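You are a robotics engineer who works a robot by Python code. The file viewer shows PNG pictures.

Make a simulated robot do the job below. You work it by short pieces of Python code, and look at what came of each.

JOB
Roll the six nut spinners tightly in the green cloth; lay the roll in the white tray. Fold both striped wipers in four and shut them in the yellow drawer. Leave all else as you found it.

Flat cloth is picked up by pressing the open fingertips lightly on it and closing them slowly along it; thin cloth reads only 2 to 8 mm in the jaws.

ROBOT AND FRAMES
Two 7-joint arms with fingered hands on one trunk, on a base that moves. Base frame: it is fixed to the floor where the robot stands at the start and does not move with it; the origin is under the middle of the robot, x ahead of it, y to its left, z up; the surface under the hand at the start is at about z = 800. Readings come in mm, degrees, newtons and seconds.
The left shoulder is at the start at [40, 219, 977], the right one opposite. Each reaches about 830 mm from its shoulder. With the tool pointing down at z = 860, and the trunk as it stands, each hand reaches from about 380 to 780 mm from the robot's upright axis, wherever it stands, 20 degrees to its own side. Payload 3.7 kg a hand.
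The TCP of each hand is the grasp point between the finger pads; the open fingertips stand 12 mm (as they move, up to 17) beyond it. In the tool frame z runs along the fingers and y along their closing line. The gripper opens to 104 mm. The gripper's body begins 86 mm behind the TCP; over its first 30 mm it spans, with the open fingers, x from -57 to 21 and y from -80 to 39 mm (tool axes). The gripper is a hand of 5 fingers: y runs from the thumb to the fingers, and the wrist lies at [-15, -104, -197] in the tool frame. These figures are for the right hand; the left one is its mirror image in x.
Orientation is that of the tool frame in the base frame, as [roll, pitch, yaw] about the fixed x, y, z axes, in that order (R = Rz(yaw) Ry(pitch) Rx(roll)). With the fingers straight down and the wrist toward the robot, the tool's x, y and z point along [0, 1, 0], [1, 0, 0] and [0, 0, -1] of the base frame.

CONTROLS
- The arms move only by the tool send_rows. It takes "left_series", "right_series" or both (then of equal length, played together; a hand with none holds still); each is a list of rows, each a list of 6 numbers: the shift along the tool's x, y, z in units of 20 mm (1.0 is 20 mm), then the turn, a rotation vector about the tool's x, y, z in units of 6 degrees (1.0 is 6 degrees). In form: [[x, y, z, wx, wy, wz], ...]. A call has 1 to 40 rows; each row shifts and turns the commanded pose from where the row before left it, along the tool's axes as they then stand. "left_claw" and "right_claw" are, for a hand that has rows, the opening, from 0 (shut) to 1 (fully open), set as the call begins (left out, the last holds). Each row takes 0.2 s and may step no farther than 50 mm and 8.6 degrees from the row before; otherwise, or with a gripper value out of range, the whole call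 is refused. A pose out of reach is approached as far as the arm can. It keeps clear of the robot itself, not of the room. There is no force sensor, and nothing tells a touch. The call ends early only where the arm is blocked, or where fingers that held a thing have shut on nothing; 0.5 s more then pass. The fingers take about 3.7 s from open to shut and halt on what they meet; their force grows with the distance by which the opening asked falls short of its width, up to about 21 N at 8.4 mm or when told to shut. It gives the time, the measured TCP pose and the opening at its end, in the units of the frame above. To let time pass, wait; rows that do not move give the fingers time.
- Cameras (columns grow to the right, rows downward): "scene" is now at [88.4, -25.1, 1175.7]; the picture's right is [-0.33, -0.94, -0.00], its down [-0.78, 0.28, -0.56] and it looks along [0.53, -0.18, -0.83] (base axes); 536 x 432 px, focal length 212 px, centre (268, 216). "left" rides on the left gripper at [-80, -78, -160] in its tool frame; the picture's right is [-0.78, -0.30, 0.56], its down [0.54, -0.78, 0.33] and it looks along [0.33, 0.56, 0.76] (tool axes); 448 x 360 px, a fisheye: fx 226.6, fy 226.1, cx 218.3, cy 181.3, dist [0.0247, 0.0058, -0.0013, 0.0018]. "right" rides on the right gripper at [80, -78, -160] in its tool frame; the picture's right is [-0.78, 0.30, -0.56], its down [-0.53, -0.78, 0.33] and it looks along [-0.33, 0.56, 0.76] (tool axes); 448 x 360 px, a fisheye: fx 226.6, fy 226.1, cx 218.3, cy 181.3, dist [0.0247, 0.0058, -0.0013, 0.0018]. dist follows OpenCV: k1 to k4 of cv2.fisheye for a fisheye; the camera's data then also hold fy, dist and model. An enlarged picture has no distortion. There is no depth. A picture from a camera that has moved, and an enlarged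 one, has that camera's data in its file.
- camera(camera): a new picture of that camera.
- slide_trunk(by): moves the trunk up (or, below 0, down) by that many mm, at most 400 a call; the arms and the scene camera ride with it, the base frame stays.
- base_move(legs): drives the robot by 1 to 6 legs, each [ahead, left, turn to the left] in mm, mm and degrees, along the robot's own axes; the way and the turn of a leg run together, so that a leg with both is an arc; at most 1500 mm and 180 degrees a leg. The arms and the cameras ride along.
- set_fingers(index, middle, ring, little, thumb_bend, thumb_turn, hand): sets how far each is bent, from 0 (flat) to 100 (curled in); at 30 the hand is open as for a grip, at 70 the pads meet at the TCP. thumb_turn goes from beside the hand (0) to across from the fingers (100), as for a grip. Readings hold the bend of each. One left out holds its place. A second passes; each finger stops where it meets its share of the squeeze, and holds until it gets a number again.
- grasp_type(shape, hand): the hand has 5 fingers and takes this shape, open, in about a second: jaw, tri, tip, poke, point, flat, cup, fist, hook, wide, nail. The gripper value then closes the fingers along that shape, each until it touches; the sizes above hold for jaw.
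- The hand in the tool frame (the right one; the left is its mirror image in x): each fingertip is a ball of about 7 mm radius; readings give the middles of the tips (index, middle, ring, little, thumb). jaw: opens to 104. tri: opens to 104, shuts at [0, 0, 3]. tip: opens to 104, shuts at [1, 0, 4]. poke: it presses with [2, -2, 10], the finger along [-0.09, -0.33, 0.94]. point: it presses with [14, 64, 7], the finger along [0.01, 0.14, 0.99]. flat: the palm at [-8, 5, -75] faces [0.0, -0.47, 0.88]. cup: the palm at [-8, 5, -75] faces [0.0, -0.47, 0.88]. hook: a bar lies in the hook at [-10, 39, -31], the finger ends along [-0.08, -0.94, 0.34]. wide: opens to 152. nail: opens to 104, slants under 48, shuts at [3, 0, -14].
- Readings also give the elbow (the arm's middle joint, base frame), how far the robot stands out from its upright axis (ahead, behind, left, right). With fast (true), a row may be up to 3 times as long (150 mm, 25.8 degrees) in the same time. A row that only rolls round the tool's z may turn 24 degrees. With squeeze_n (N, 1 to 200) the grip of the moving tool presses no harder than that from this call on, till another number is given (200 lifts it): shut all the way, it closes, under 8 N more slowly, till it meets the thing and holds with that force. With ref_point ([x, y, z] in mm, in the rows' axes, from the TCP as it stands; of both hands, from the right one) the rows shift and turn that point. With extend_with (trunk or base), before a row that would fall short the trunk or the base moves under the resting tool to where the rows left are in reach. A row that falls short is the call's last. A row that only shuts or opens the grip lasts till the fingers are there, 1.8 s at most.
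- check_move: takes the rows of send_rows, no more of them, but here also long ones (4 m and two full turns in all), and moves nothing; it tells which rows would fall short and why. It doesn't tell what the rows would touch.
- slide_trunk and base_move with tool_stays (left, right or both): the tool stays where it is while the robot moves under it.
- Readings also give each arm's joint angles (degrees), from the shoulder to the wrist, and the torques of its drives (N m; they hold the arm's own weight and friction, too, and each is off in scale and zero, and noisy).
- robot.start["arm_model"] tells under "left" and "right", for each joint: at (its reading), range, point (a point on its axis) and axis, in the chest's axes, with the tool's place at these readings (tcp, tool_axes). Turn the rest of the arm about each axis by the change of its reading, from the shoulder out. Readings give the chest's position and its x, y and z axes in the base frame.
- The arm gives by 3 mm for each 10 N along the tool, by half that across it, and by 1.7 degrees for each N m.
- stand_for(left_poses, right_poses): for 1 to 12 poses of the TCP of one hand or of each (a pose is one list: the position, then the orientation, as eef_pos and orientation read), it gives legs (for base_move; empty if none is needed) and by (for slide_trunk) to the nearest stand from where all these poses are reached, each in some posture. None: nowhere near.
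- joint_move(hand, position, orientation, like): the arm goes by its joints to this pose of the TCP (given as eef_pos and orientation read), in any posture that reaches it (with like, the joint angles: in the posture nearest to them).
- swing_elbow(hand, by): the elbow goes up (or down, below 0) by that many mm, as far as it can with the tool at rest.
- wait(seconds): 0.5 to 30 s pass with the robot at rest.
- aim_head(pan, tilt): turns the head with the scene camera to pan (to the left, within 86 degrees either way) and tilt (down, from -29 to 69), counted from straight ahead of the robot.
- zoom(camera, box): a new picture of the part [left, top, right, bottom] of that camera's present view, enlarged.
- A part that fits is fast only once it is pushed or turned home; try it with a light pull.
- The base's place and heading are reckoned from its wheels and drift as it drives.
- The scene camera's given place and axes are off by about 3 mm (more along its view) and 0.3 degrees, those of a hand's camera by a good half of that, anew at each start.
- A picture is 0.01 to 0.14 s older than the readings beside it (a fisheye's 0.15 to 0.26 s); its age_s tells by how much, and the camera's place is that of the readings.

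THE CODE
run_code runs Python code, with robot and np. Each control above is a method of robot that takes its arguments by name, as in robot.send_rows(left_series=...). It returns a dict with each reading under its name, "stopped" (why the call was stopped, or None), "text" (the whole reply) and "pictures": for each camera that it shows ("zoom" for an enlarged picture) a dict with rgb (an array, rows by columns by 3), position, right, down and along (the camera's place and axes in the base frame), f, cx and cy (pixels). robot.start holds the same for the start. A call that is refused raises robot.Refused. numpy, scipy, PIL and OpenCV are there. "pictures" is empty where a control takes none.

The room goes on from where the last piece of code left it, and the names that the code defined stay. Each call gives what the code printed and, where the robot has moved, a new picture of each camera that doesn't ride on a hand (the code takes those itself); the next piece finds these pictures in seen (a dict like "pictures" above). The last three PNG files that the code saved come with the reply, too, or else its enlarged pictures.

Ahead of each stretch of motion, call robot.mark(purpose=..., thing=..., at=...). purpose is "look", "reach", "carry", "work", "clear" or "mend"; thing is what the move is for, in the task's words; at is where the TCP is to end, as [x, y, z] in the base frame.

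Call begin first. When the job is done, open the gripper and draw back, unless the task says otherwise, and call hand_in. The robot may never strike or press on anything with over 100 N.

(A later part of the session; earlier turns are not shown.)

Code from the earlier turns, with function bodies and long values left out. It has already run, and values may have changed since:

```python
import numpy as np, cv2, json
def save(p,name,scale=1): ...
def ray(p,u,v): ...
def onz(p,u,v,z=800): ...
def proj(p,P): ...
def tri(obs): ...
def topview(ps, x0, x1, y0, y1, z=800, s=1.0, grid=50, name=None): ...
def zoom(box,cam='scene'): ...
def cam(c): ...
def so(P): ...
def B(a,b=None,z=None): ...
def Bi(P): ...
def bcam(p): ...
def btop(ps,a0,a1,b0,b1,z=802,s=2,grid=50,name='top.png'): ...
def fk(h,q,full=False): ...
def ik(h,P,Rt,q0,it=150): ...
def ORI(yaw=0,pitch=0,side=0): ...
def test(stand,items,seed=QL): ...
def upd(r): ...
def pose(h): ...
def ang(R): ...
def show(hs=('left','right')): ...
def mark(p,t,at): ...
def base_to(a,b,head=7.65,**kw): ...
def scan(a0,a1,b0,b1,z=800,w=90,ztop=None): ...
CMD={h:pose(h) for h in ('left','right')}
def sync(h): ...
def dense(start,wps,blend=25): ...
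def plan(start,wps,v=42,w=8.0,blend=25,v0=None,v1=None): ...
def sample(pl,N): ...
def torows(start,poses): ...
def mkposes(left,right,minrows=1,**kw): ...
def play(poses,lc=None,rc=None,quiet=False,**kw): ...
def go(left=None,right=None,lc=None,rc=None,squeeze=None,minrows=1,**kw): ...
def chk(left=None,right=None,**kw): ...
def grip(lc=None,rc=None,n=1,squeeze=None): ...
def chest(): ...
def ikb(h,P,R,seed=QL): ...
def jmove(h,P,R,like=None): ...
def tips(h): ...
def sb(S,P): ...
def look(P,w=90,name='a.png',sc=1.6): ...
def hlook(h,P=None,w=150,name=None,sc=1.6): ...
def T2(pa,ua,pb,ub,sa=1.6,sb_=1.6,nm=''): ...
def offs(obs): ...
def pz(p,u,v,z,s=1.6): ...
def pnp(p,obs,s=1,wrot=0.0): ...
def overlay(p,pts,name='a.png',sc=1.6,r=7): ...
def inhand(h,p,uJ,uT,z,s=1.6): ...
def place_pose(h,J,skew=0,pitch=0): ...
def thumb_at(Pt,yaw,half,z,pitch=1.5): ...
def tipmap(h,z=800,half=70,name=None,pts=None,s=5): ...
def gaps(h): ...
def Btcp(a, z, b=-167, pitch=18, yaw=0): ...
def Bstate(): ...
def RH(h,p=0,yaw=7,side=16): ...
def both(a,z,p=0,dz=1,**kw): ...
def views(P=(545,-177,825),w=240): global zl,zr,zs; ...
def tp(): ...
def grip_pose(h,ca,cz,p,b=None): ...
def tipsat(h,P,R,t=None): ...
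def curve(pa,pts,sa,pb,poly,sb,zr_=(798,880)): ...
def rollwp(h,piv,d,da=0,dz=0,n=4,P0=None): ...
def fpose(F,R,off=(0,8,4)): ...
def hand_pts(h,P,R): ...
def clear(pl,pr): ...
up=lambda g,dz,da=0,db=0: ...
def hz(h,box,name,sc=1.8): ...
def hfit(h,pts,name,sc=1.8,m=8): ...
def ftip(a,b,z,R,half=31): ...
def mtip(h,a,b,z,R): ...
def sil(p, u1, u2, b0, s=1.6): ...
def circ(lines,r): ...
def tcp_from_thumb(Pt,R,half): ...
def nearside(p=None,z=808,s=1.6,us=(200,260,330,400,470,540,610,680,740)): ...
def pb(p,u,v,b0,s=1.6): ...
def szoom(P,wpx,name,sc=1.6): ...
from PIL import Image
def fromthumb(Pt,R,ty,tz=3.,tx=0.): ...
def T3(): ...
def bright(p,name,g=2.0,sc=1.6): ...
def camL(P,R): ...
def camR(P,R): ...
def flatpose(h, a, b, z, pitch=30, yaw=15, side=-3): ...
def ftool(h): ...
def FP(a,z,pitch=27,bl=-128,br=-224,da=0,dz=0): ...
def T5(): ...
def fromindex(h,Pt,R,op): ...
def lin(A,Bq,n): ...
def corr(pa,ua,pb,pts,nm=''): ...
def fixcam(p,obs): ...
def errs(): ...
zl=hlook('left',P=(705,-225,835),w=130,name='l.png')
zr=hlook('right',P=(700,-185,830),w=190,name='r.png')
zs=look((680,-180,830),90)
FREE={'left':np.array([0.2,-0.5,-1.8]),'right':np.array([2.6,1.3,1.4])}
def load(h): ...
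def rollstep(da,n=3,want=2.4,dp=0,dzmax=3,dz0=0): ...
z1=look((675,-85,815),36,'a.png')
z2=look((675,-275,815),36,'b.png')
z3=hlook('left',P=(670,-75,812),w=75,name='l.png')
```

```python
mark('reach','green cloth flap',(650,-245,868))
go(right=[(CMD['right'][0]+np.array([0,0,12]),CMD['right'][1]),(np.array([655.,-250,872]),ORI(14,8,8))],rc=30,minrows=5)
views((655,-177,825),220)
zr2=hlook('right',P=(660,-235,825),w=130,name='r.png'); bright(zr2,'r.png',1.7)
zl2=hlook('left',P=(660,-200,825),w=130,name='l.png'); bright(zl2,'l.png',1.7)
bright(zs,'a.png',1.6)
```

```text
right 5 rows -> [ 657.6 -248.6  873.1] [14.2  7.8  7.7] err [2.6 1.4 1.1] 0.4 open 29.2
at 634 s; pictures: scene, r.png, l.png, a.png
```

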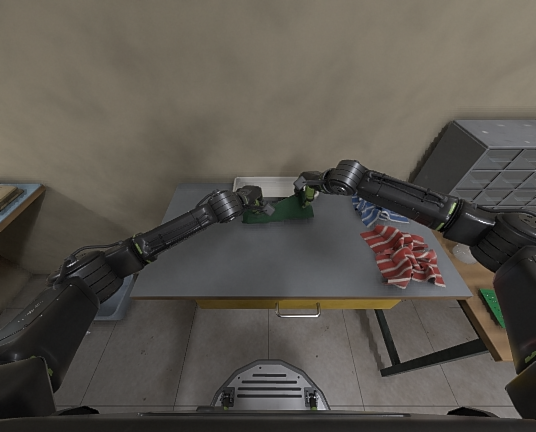

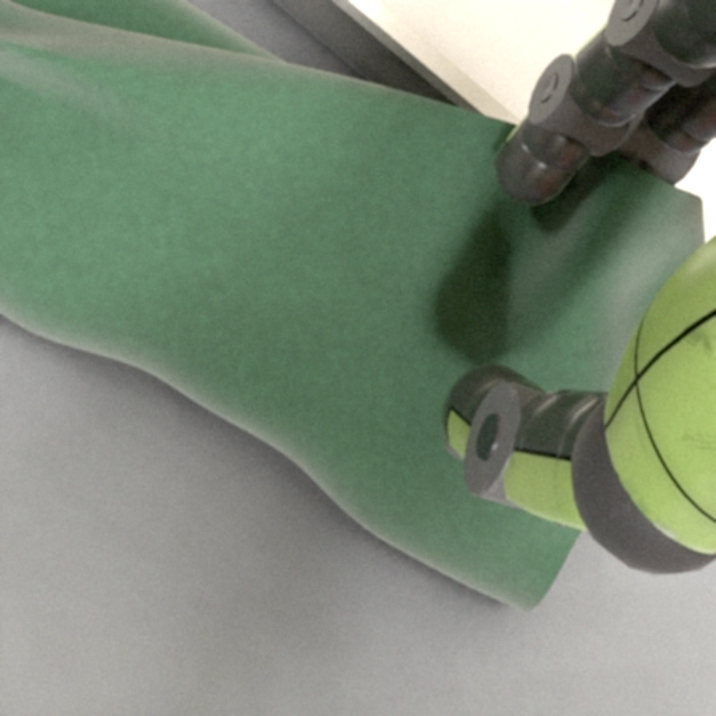

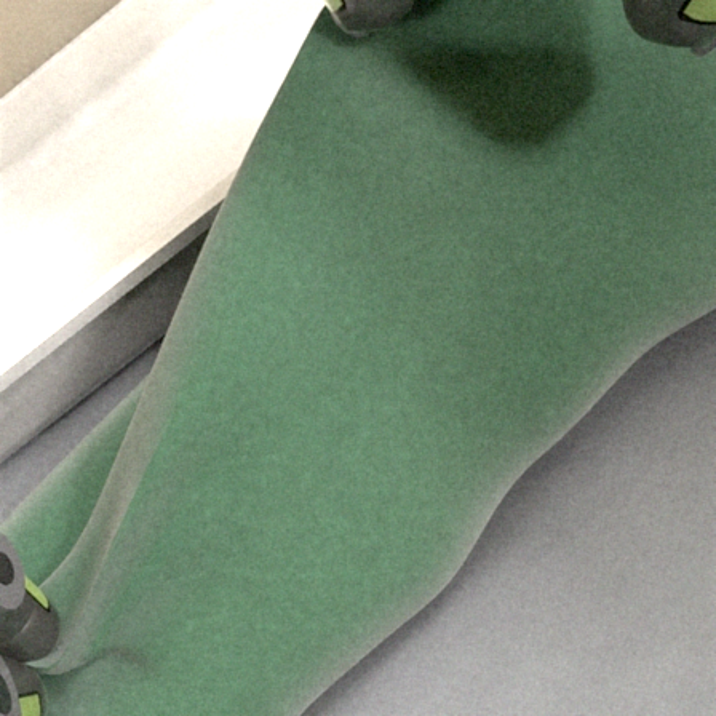

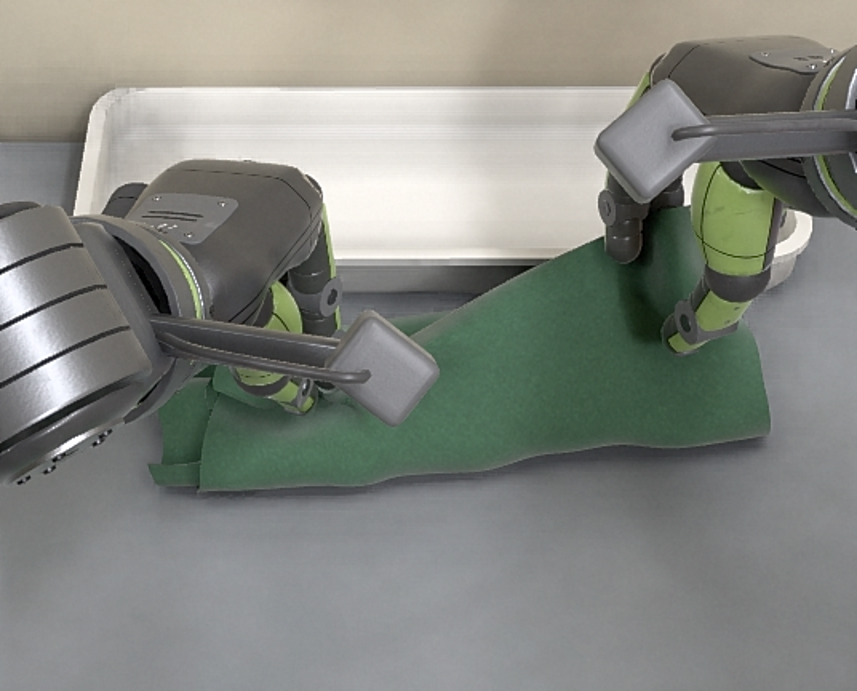

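```python
print(nearside(zs)); T5()
z1=look((690,-262,872),36,'a.png'); bright(z1,'a.png',1.8)
z2=hlook('right',P=(688,-255,878),w=90,name='r.png'); bright(z2,'r.png',1.8)
z3=hlook('left',P=(688,-262,878),w=90,name='l.png'); bright(z3,'l.png',1.8)
print(errs())
```

```text
[[614.0, -78.0], [614.0, -102.0], [616.0, -129.0], [621.0, -157.0], [623.0, -185.0], [633.0, -213.0], [640.0, -242.0], [636.0, -269.0], [641.0, -294.0]]
L [[651.0, -126.0, 830.0], [655.0, -111.0, 827.0], [637.0, -81.0, 890.0], [638.0, -68.0, 893.0], [645.0, -117.0, 827.0]] 
R [[677.0, -234.0, 874.0], [682.0, -251.0, 871.0], [653.0, -284.0, 924.0], [653.0, -295.0, 928.0], [635.0, -254.0, 866.0]]
[[0.6, -1.2, -0.2], [2.6, 1.4, 1.1]]
at 634 s; pictures: a.png, r.png, l.png
```

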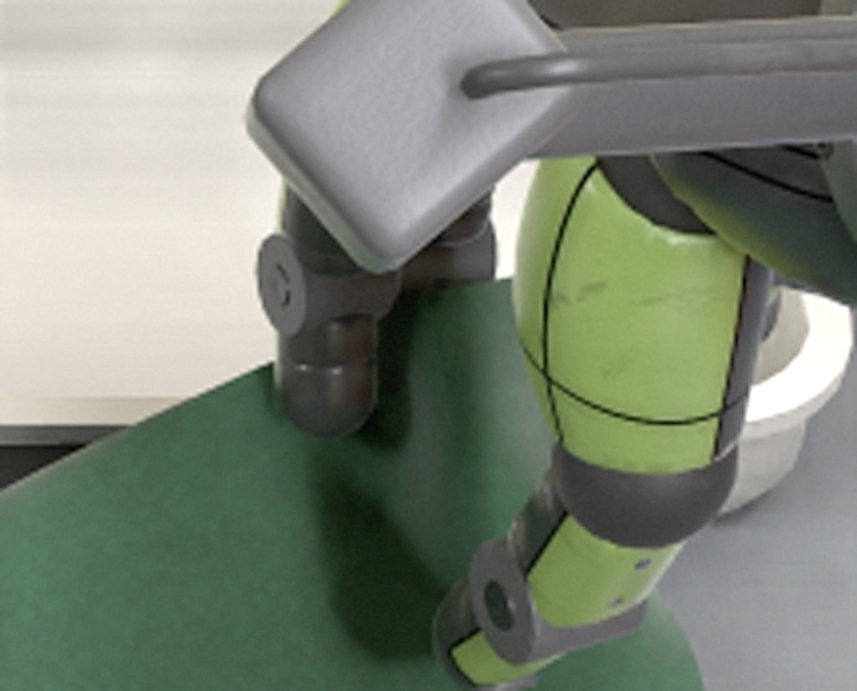

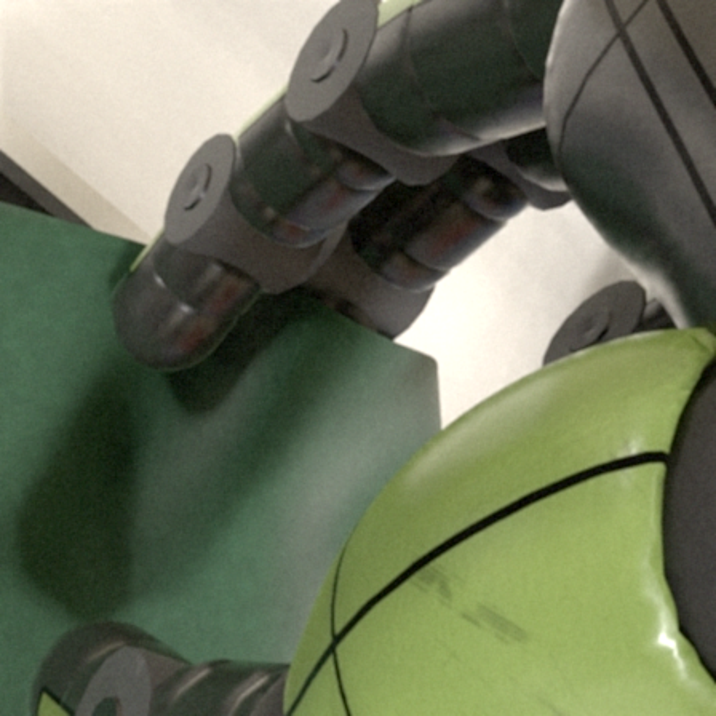

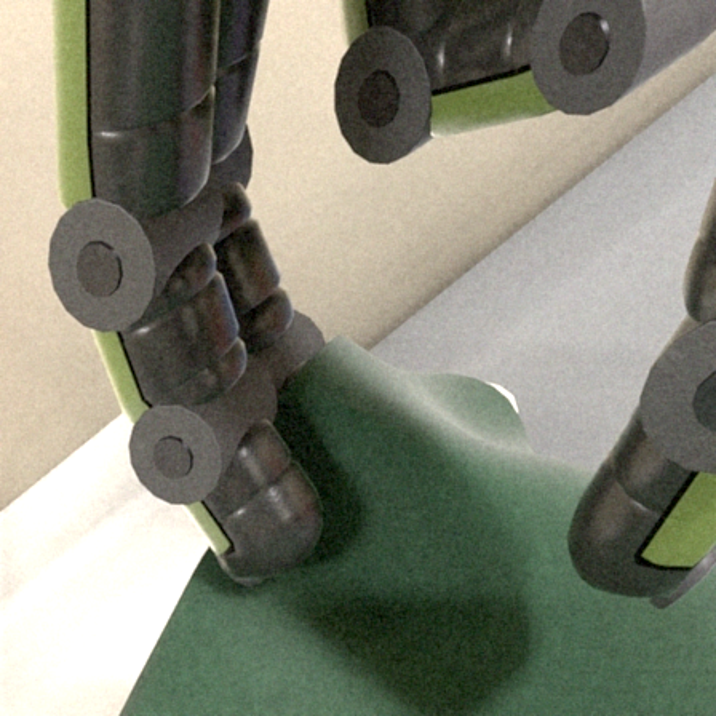

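```python
Lw=[(np.array(p,float),ORI(*o)) for p,o in [((645,-117,848),(-12,14,-10)),((620,-116,856),(-11,13,-10)),((592,-115,843),(-10,12,-10)),((572,-114,820),(-9,11,-10))]]
Rw=[(np.array(p,float),ORI(*o)) for p,o in [((635,-250,877),(12,9,10)),((605,-250,868),(11,10,10)),((578,-250,845),(10,10,10)),((562,-250,820),(9,11,10))]]
print([round(clear(a,b),1) for a,b in zip(Lw,Rw)])
mark('work','green cloth flap',(567,-182,820))
play({'right':lin(CMD['right'],(np.array([657.,-250,872]),ORI(14,8,8)),6)},rc=0,squeeze_n=20)
print(gaps('right'))
views((655,-177,845),220); bright(zs,'a.png',1.6)
```

```text
[np.float64(34.2), np.float64(24.5), np.float64(19.3), np.float64(16.2)]
right 6 rows -> [ 659.6 -248.6  873.9] [14.1  7.9  7.6] err [2.6 1.4 1.9] 0.4 open 0.0
(array([ 9.9, 11.4]), [[7.7, 1.3, 4.3], [-7.9, 2.5, 4.7], [0.3, -5.1, 2.6]])
at 637 s; pictures: scene, l.png, r.png, a.png
```

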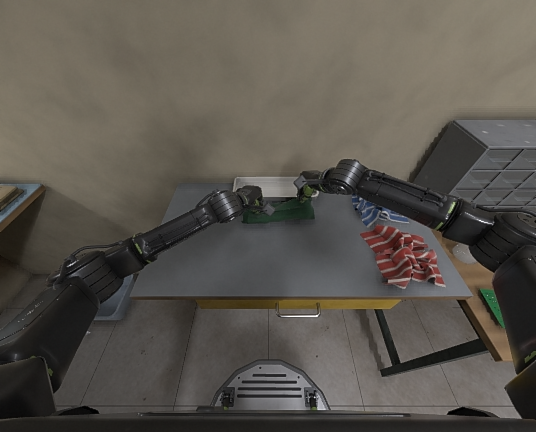

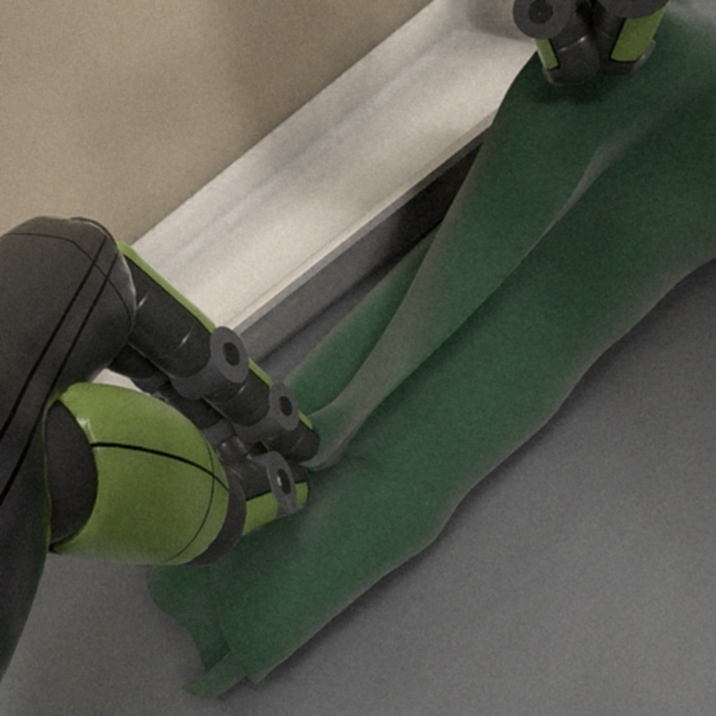

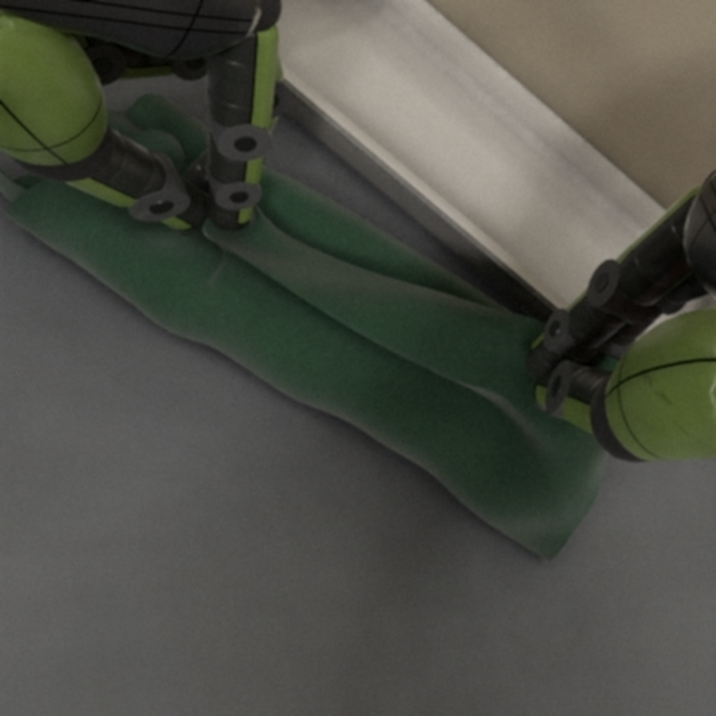

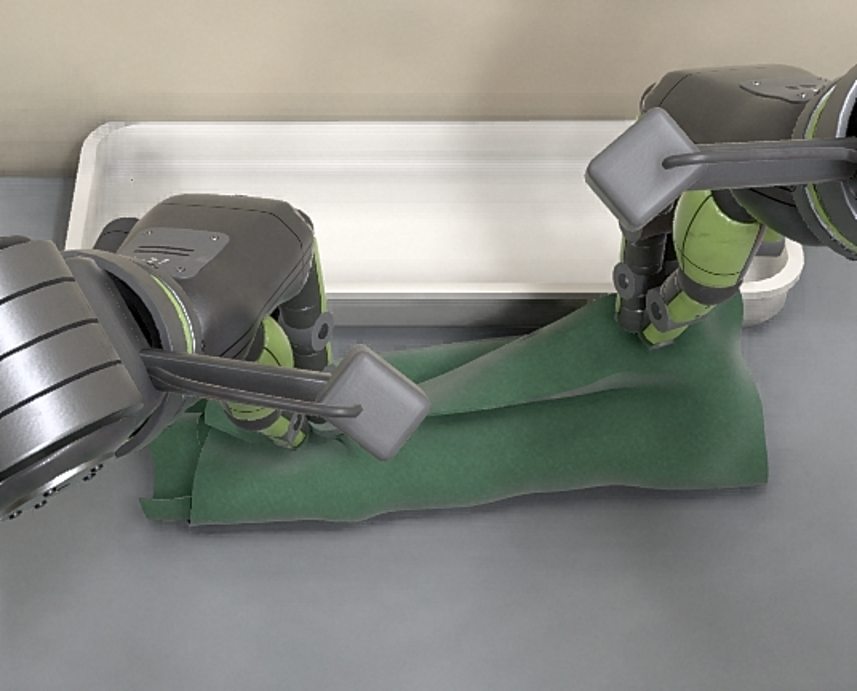

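```python
go(left=Lw,right=Rw,minrows=12)
print(errs(),gaps('left')[0],gaps('right')[0])
views((630,-177,815),240); bright(zs,'a.png',1.5); bright(zl,'l.png',1.5); bright(zr,'r.png',1.5)
```

```text
left 12 rows -> [ 572.7 -114.5  817.8] [-9.2 10.8 -9.9] err [ 0.7 -0.5 -2.2] 0.3 open 0.0
right 12 rows -> [ 564.4 -249.   821.3] [ 9.  10.5  9.8] err [2.4 1.  1.3] 0.5 open 0.0
[[0.7, -0.5, -2.2], [2.4, 1.0, 1.3]] [11.  12.8] [ 9.9 11.4]
at 640 s; pictures: scene, a.png, l.png, r.png
```

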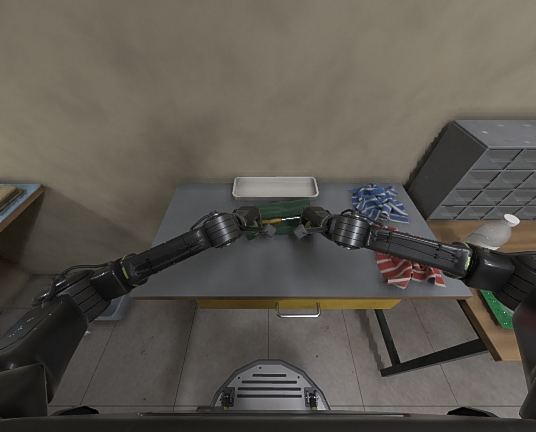

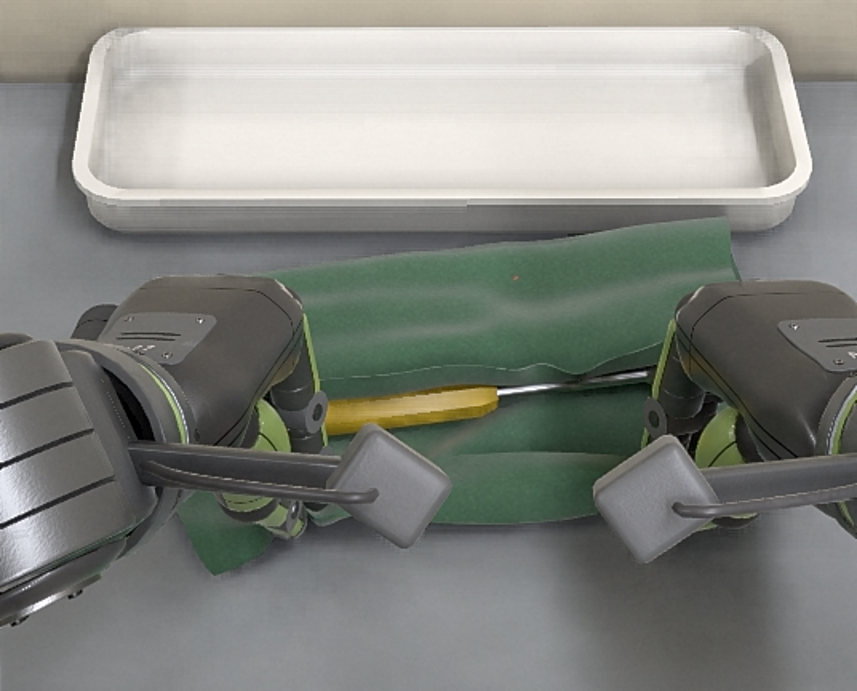

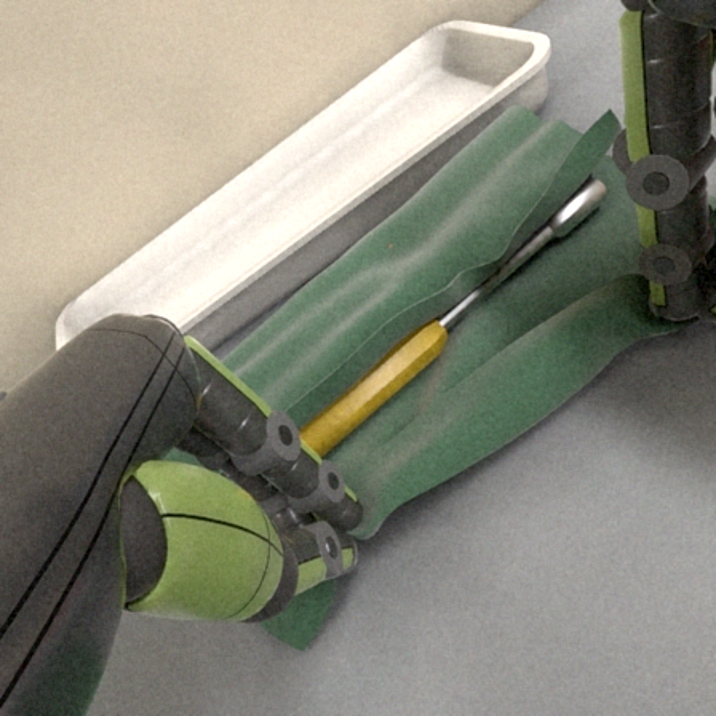

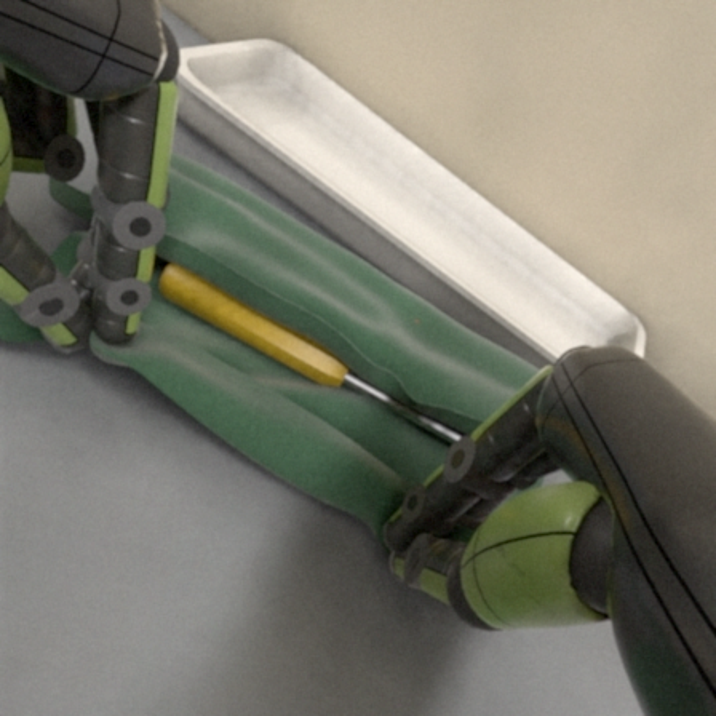

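```python
btop([zl],520,740,-330,-30,z=810,s=3,grid=20,name='t1.png'); btop([zr],520,740,-330,-30,z=810,s=3,grid=20,name='t2.png'); btop([zs],520,740,-330,-30,z=810,s=3,grid=20,name='t3.png')
for n in ('t1.png','t2.png','t3.png'):
    im=np.array(Image.open(n).convert('RGB')).astype(float); Image.fromarray((255*np.clip(im*1.5/255,0,1)**0.85).astype(np.uint8)).save(n)
T2(zl,(390,244),zs,(516,277),nm='red speck'); T2(zl,(445,327),zs,(498,394),nm='yellow neck'); T2(zr,(345,379),zs,(498,394),nm='yellow neck R')
T2(zl,(305,649),zs,(216,574),nm='left tail corner'); T2(zl,(518,106),zs,(727,216),nm='far right')
```

```text
red speck [ 684.3 -206.   818.8] [0.7 0.7]
yellow neck [ 625.6 -196.6  811.4] [1.5 1.5]
yellow neck R [ 605.1 -192.2  832.3] [3.5 3.5]
left tail corner [547.5 -88.5 800.6] [0.7 0.7]
far right [ 714.9 -298.   821.8] [2.8 2.8]
at 640 s; pictures: t1.png, t2.png, t3.png
```

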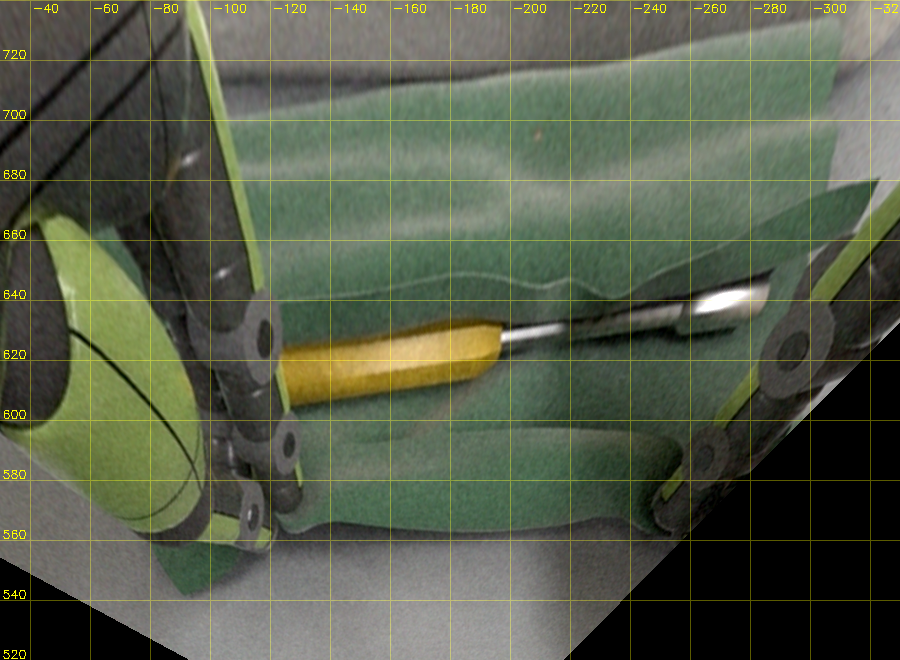

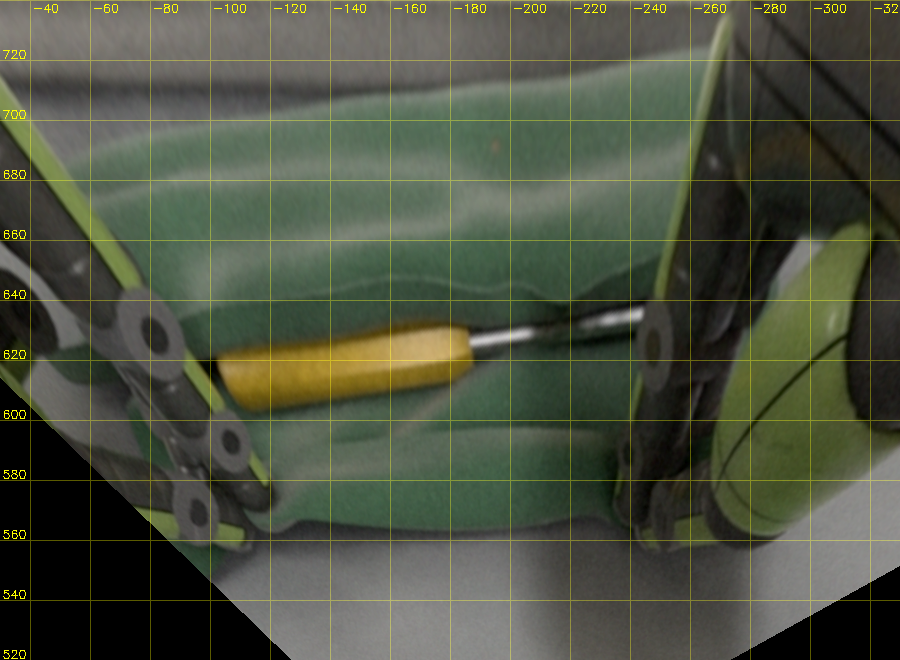

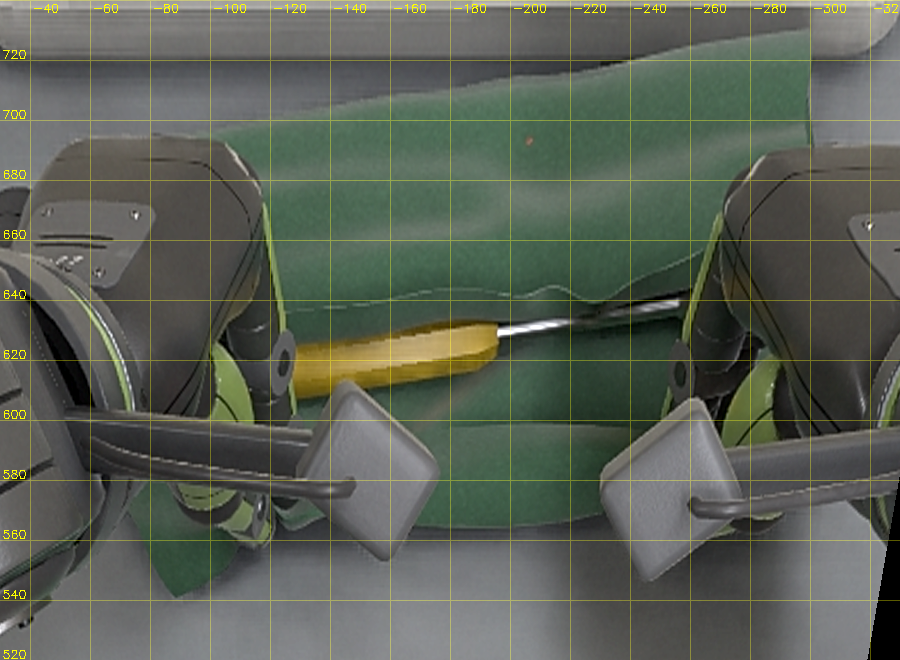

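```python
mark('work','green cloth',(520,-182,818))
go(left=[(np.array([538.,-114,819]),ORI(-9,11,-10))],right=[(np.array([505.,-250,817]),ORI(9,11,10))],minrows=7)
print(errs(),gaps('left')[0],gaps('right')[0])
def tops(a0,a1,b0=-330,b1=-30,z=810,g=1.5,s=3):
    for p,n in ((zl,'t1.png'),(zr,'t2.png'),(zs,'t3.png')):
        btop([p],a0,a1,b0,b1,z=z,s=s,grid=20,name=n)
        im=np.array(Image.open(n).convert('RGB')).astype(float); Image.fromarray((255*np.clip(im*g/255,0,1)**0.85).astype(np.uint8)).save(n)
views((590,-177,810),260); tops(470,740)
```

```text
left 7 rows -> [ 537.9 -115.4  817. ] [ -9.2  10.8 -10. ] err [-0.1 -1.4 -2. ] 0.2 open 0.0
right 7 rows -> [ 507.9 -249.   818.4] [ 9.1 10.9  9.7] err [2.9 1.  1.4] 0.3 open 0.0
[[-0.1, -1.4, -2.0], [2.9, 1.0, 1.4]] [11.  12.8] [ 9.9 11.4]
at 642 s; pictures: scene, t1.png, t2.png, t3.png
```

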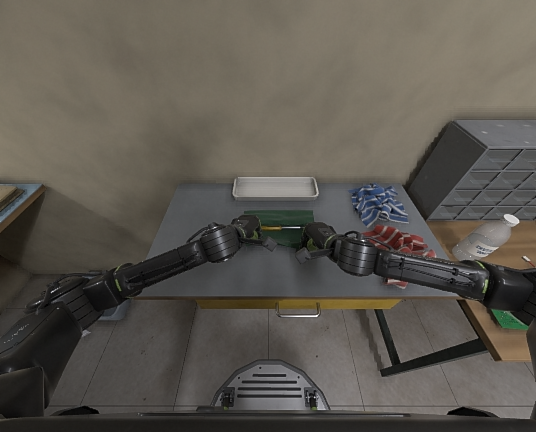

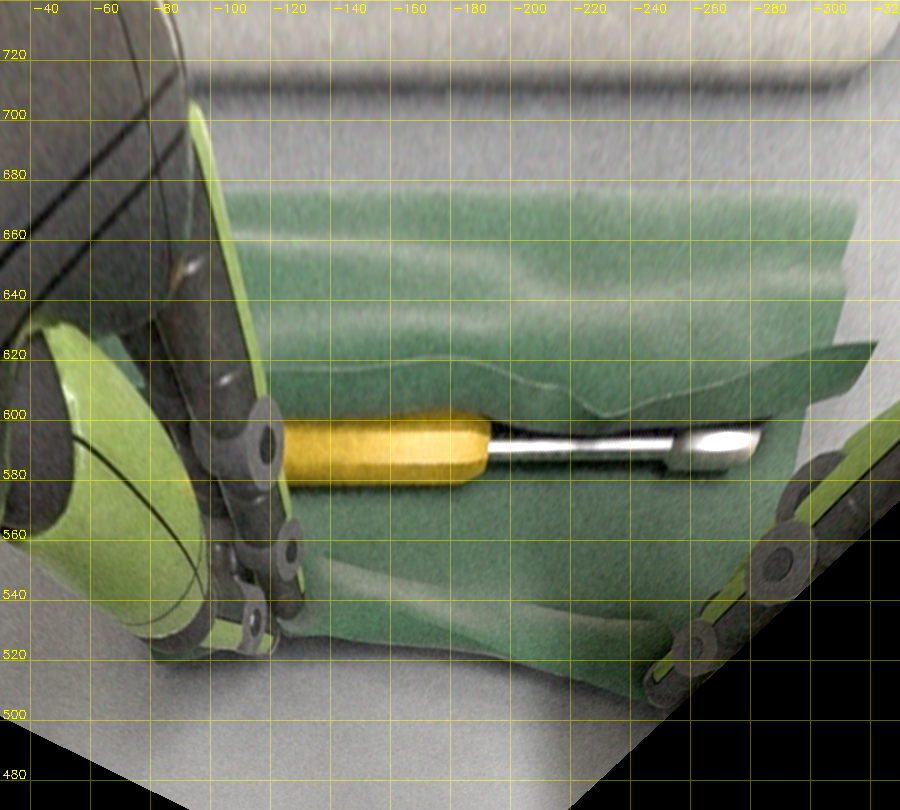

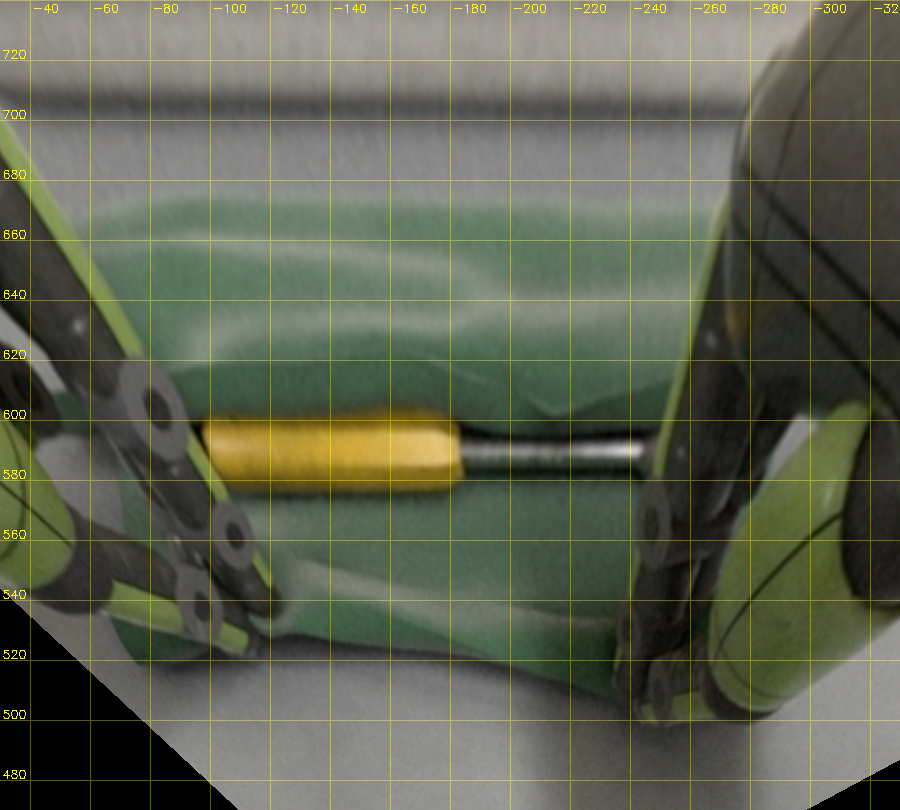

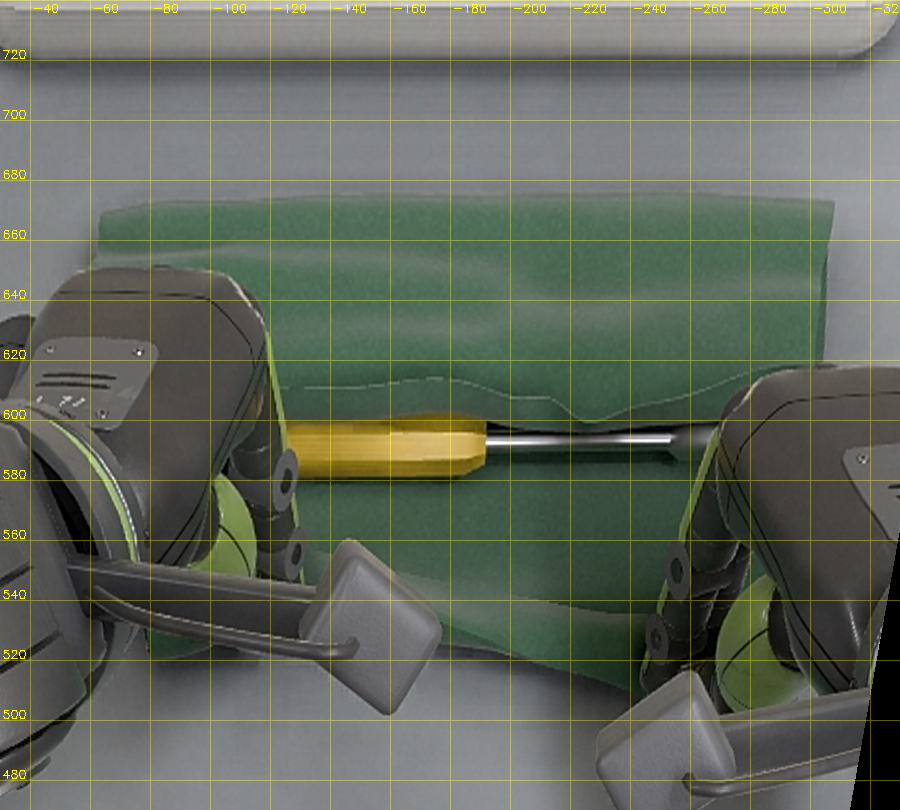

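```python
mark('clear','green cloth tail',(515,-182,860))
A=CMD['left']; Bq=CMD['right']
L1=(A[0]+np.array([-14,0,1]),A[1]); R1=(Bq[0]+np.array([-14,0,1]),Bq[1])
L2=(np.array([520.,-112,850]),ORI(-8,6,-10)); R2=(np.array([488.,-250,848]),ORI(8,6,10))
play({'left':lin(A,L1,5)+lin(L1,L2,4),'right':lin(Bq,R1,5)+lin(R1,R2,4)},lc=30,rc=30)
views((560,-177,815),260); bright(zs,'a.png',1.5); bright(zl,'l.png',1.5); bright(zr,'r.png',1.5)
```

```text
left 9 rows -> [ 520.4 -113.   848.1] [ -8.2   6.  -10.3] err [ 0.4 -1.  -1.9] 0.3 open 29.6
right 9 rows -> [ 490.5 -248.9  849.6] [8.2 5.7 9.6] err [2.5 1.1 1.6] 0.5 open 29.2
at 644 s; pictures: scene, a.png, l.png, r.png
```

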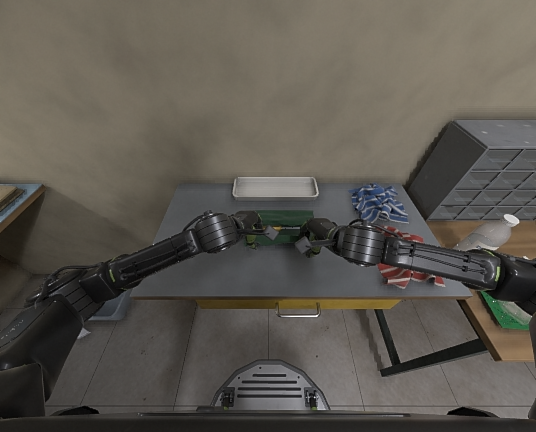

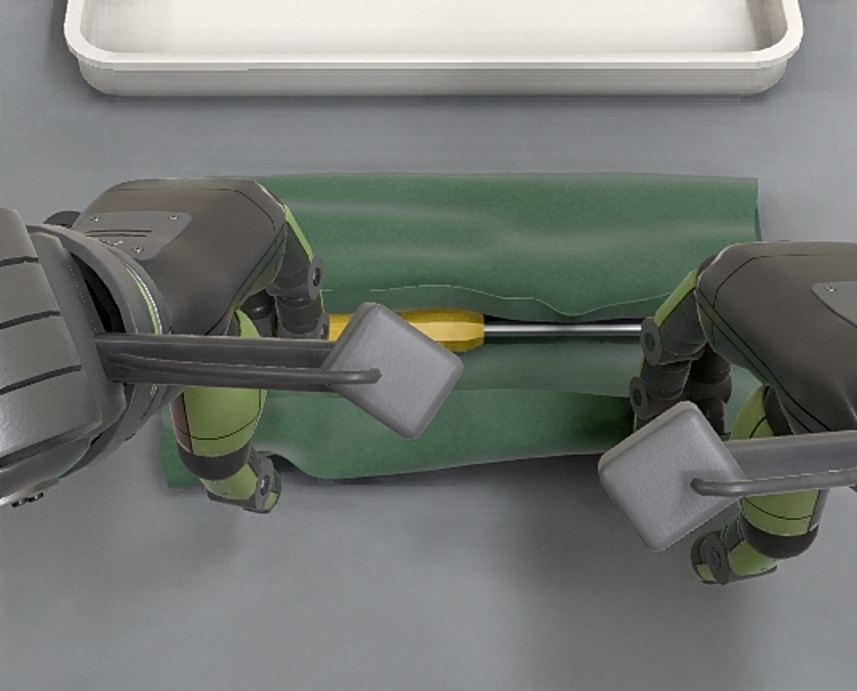

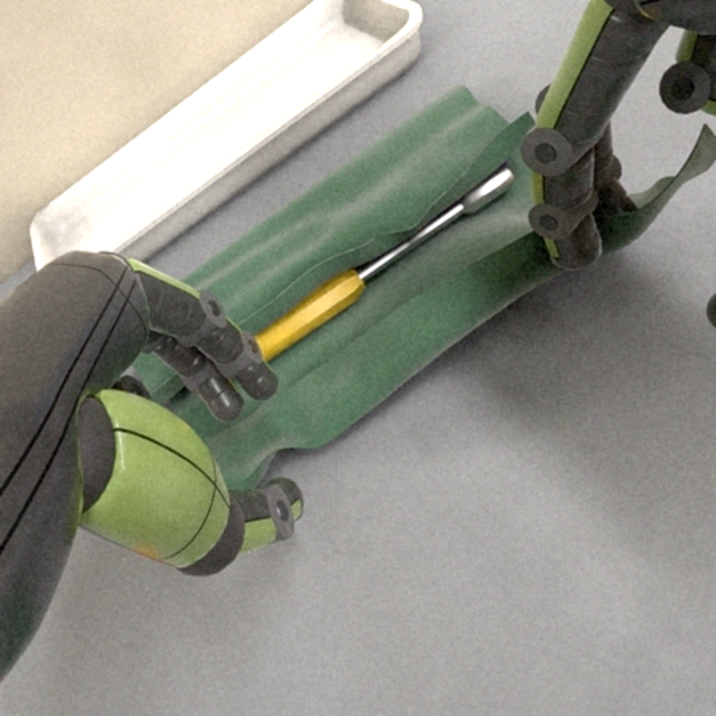

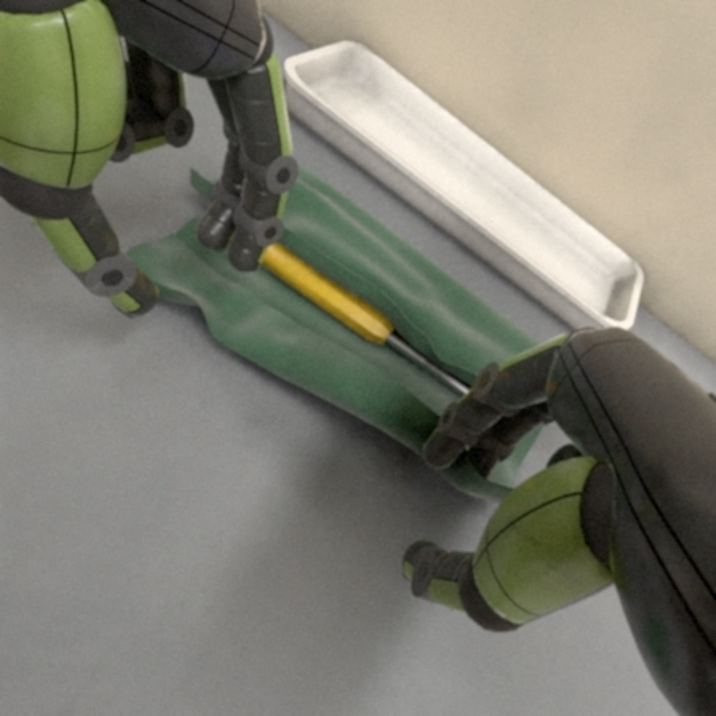

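```python
z1=hlook('left',P=(535,-140,803),w=100,name='l.png'); bright(z1,'l.png',1.7)
z2=hlook('right',P=(545,-105,803),w=80,name='r.png'); bright(z2,'r.png',1.7)
z3=hlook('left',P=(520,-265,835),w=90,name='a.png'); bright(z3,'a.png',1.7)
T5()
```

```text
L [[541.0, -126.0, 848.0], [544.0, -109.0, 844.0], [513.0, -77.0, 898.0], [513.0, -65.0, 901.0], [498.0, -110.0, 843.0]] 
R [[511.0, -236.0, 850.0], [514.0, -254.0, 846.0], [483.0, -285.0, 898.0], [484.0, -296.0, 903.0], [468.0, -251.0, 845.0]]
at 644 s; pictures: l.png, r.png, a.png
```

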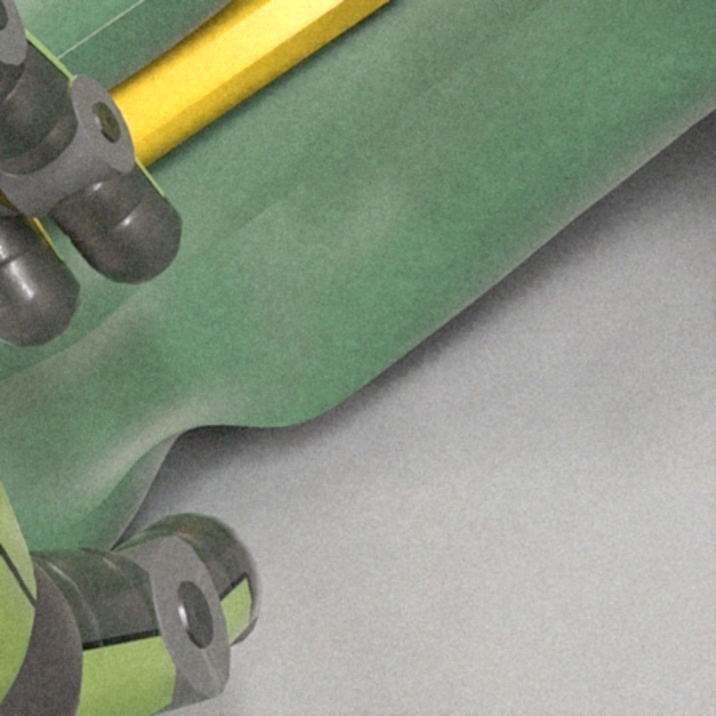

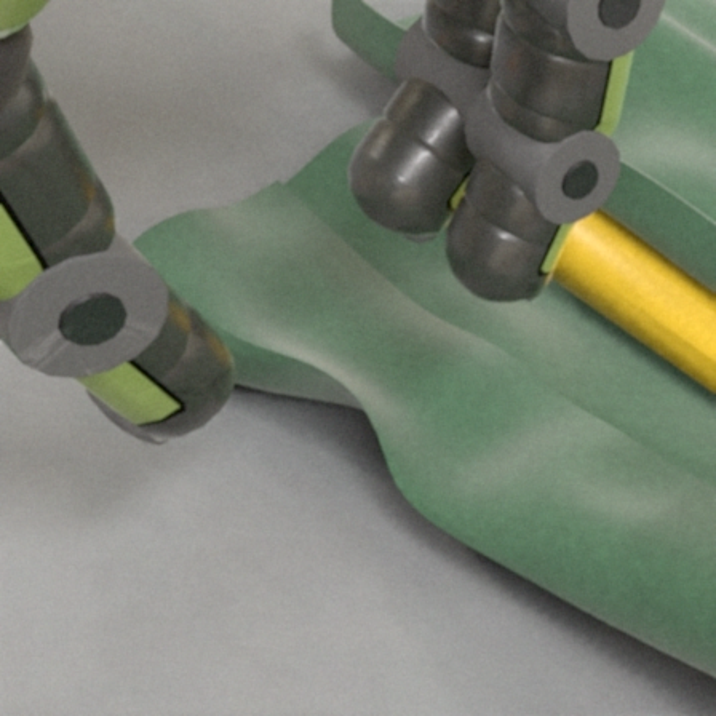

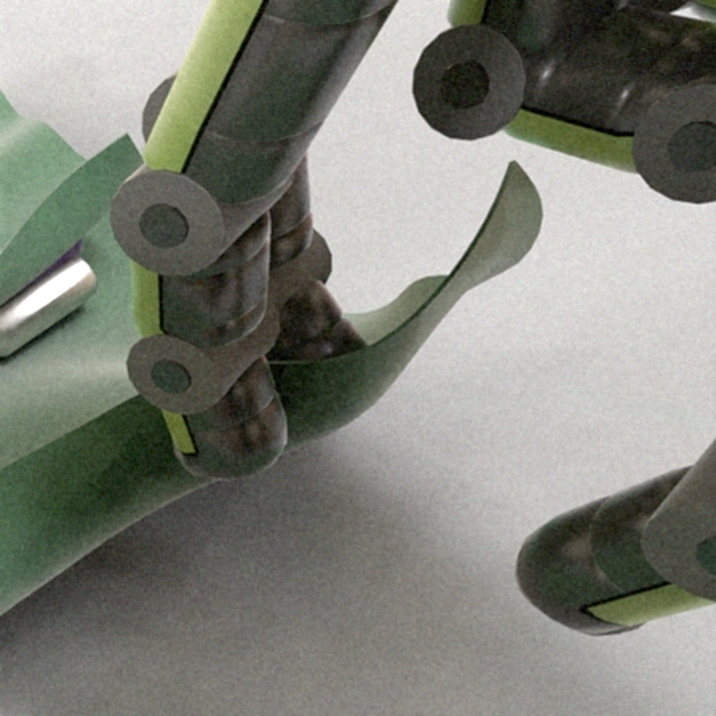

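```python
mark('work','green cloth tail',(465,-175,815))
def tcp_for(h,pt,R,y,x=0.,z=3.5): return np.array(pt,float)-R@np.array([x,y,z])-FREE[h]
Rl=ORI(-4,-10,-4)
w=[(tcp_for('left',p,Rl,23.5),Rl) for p in [(563,-100,826),(561,-100,811.3),(525,-100,811),(500,-100,809.8),(486,-100,809.8),(478,-100,822)]]
A=CMD['left']; Bq=CMD['right']
pl=lin(A,w[0],4)+lin(w[0],w[1],2)+lin(w[1],w[2],4)+lin(w[2],w[3],3)+lin(w[3],w[4],2)+lin(w[4],w[5],2)
R1=(np.array([484.,-250,840]),ORI(8,6,10)); R2=(np.array([456.,-250,826]),ORI(8,8,10))
pr=lin(Bq,R1,6)+lin(R1,R2,9)+[R2]*2
print(min(clear(a,b) for a,b in zip(pl,pr)))
play({'left':pl,'right':pr})
T3()
views((540,-177,815),280); bright(zs,'a.png',1.5); bright(zl,'l.png',1.5); bright(zr,'r.png',1.5)
```

```text
23.312426865147614
left 17 rows -> [455.5 -99.4 829.1] [-4.  -9.8 -4. ] err [ 0.2 -1.7 -2.2] 0.2 open 29.2
right 17 rows -> [ 458.7 -248.9  827.5] [8.  7.5 9.5] err [2.7 1.1 1.5] 0.7 open 29.2
L [[477.0, -110.3, 822.3], [476.2, -92.0, 821.0], [432.3, -97.6, 830.0]] 29.2 
R [[479.2, -236.0, 828.1], [482.5, -254.0, 824.8], [436.4, -250.9, 821.8]] 29.2
at 648 s; pictures: scene, a.png, l.png, r.png
```

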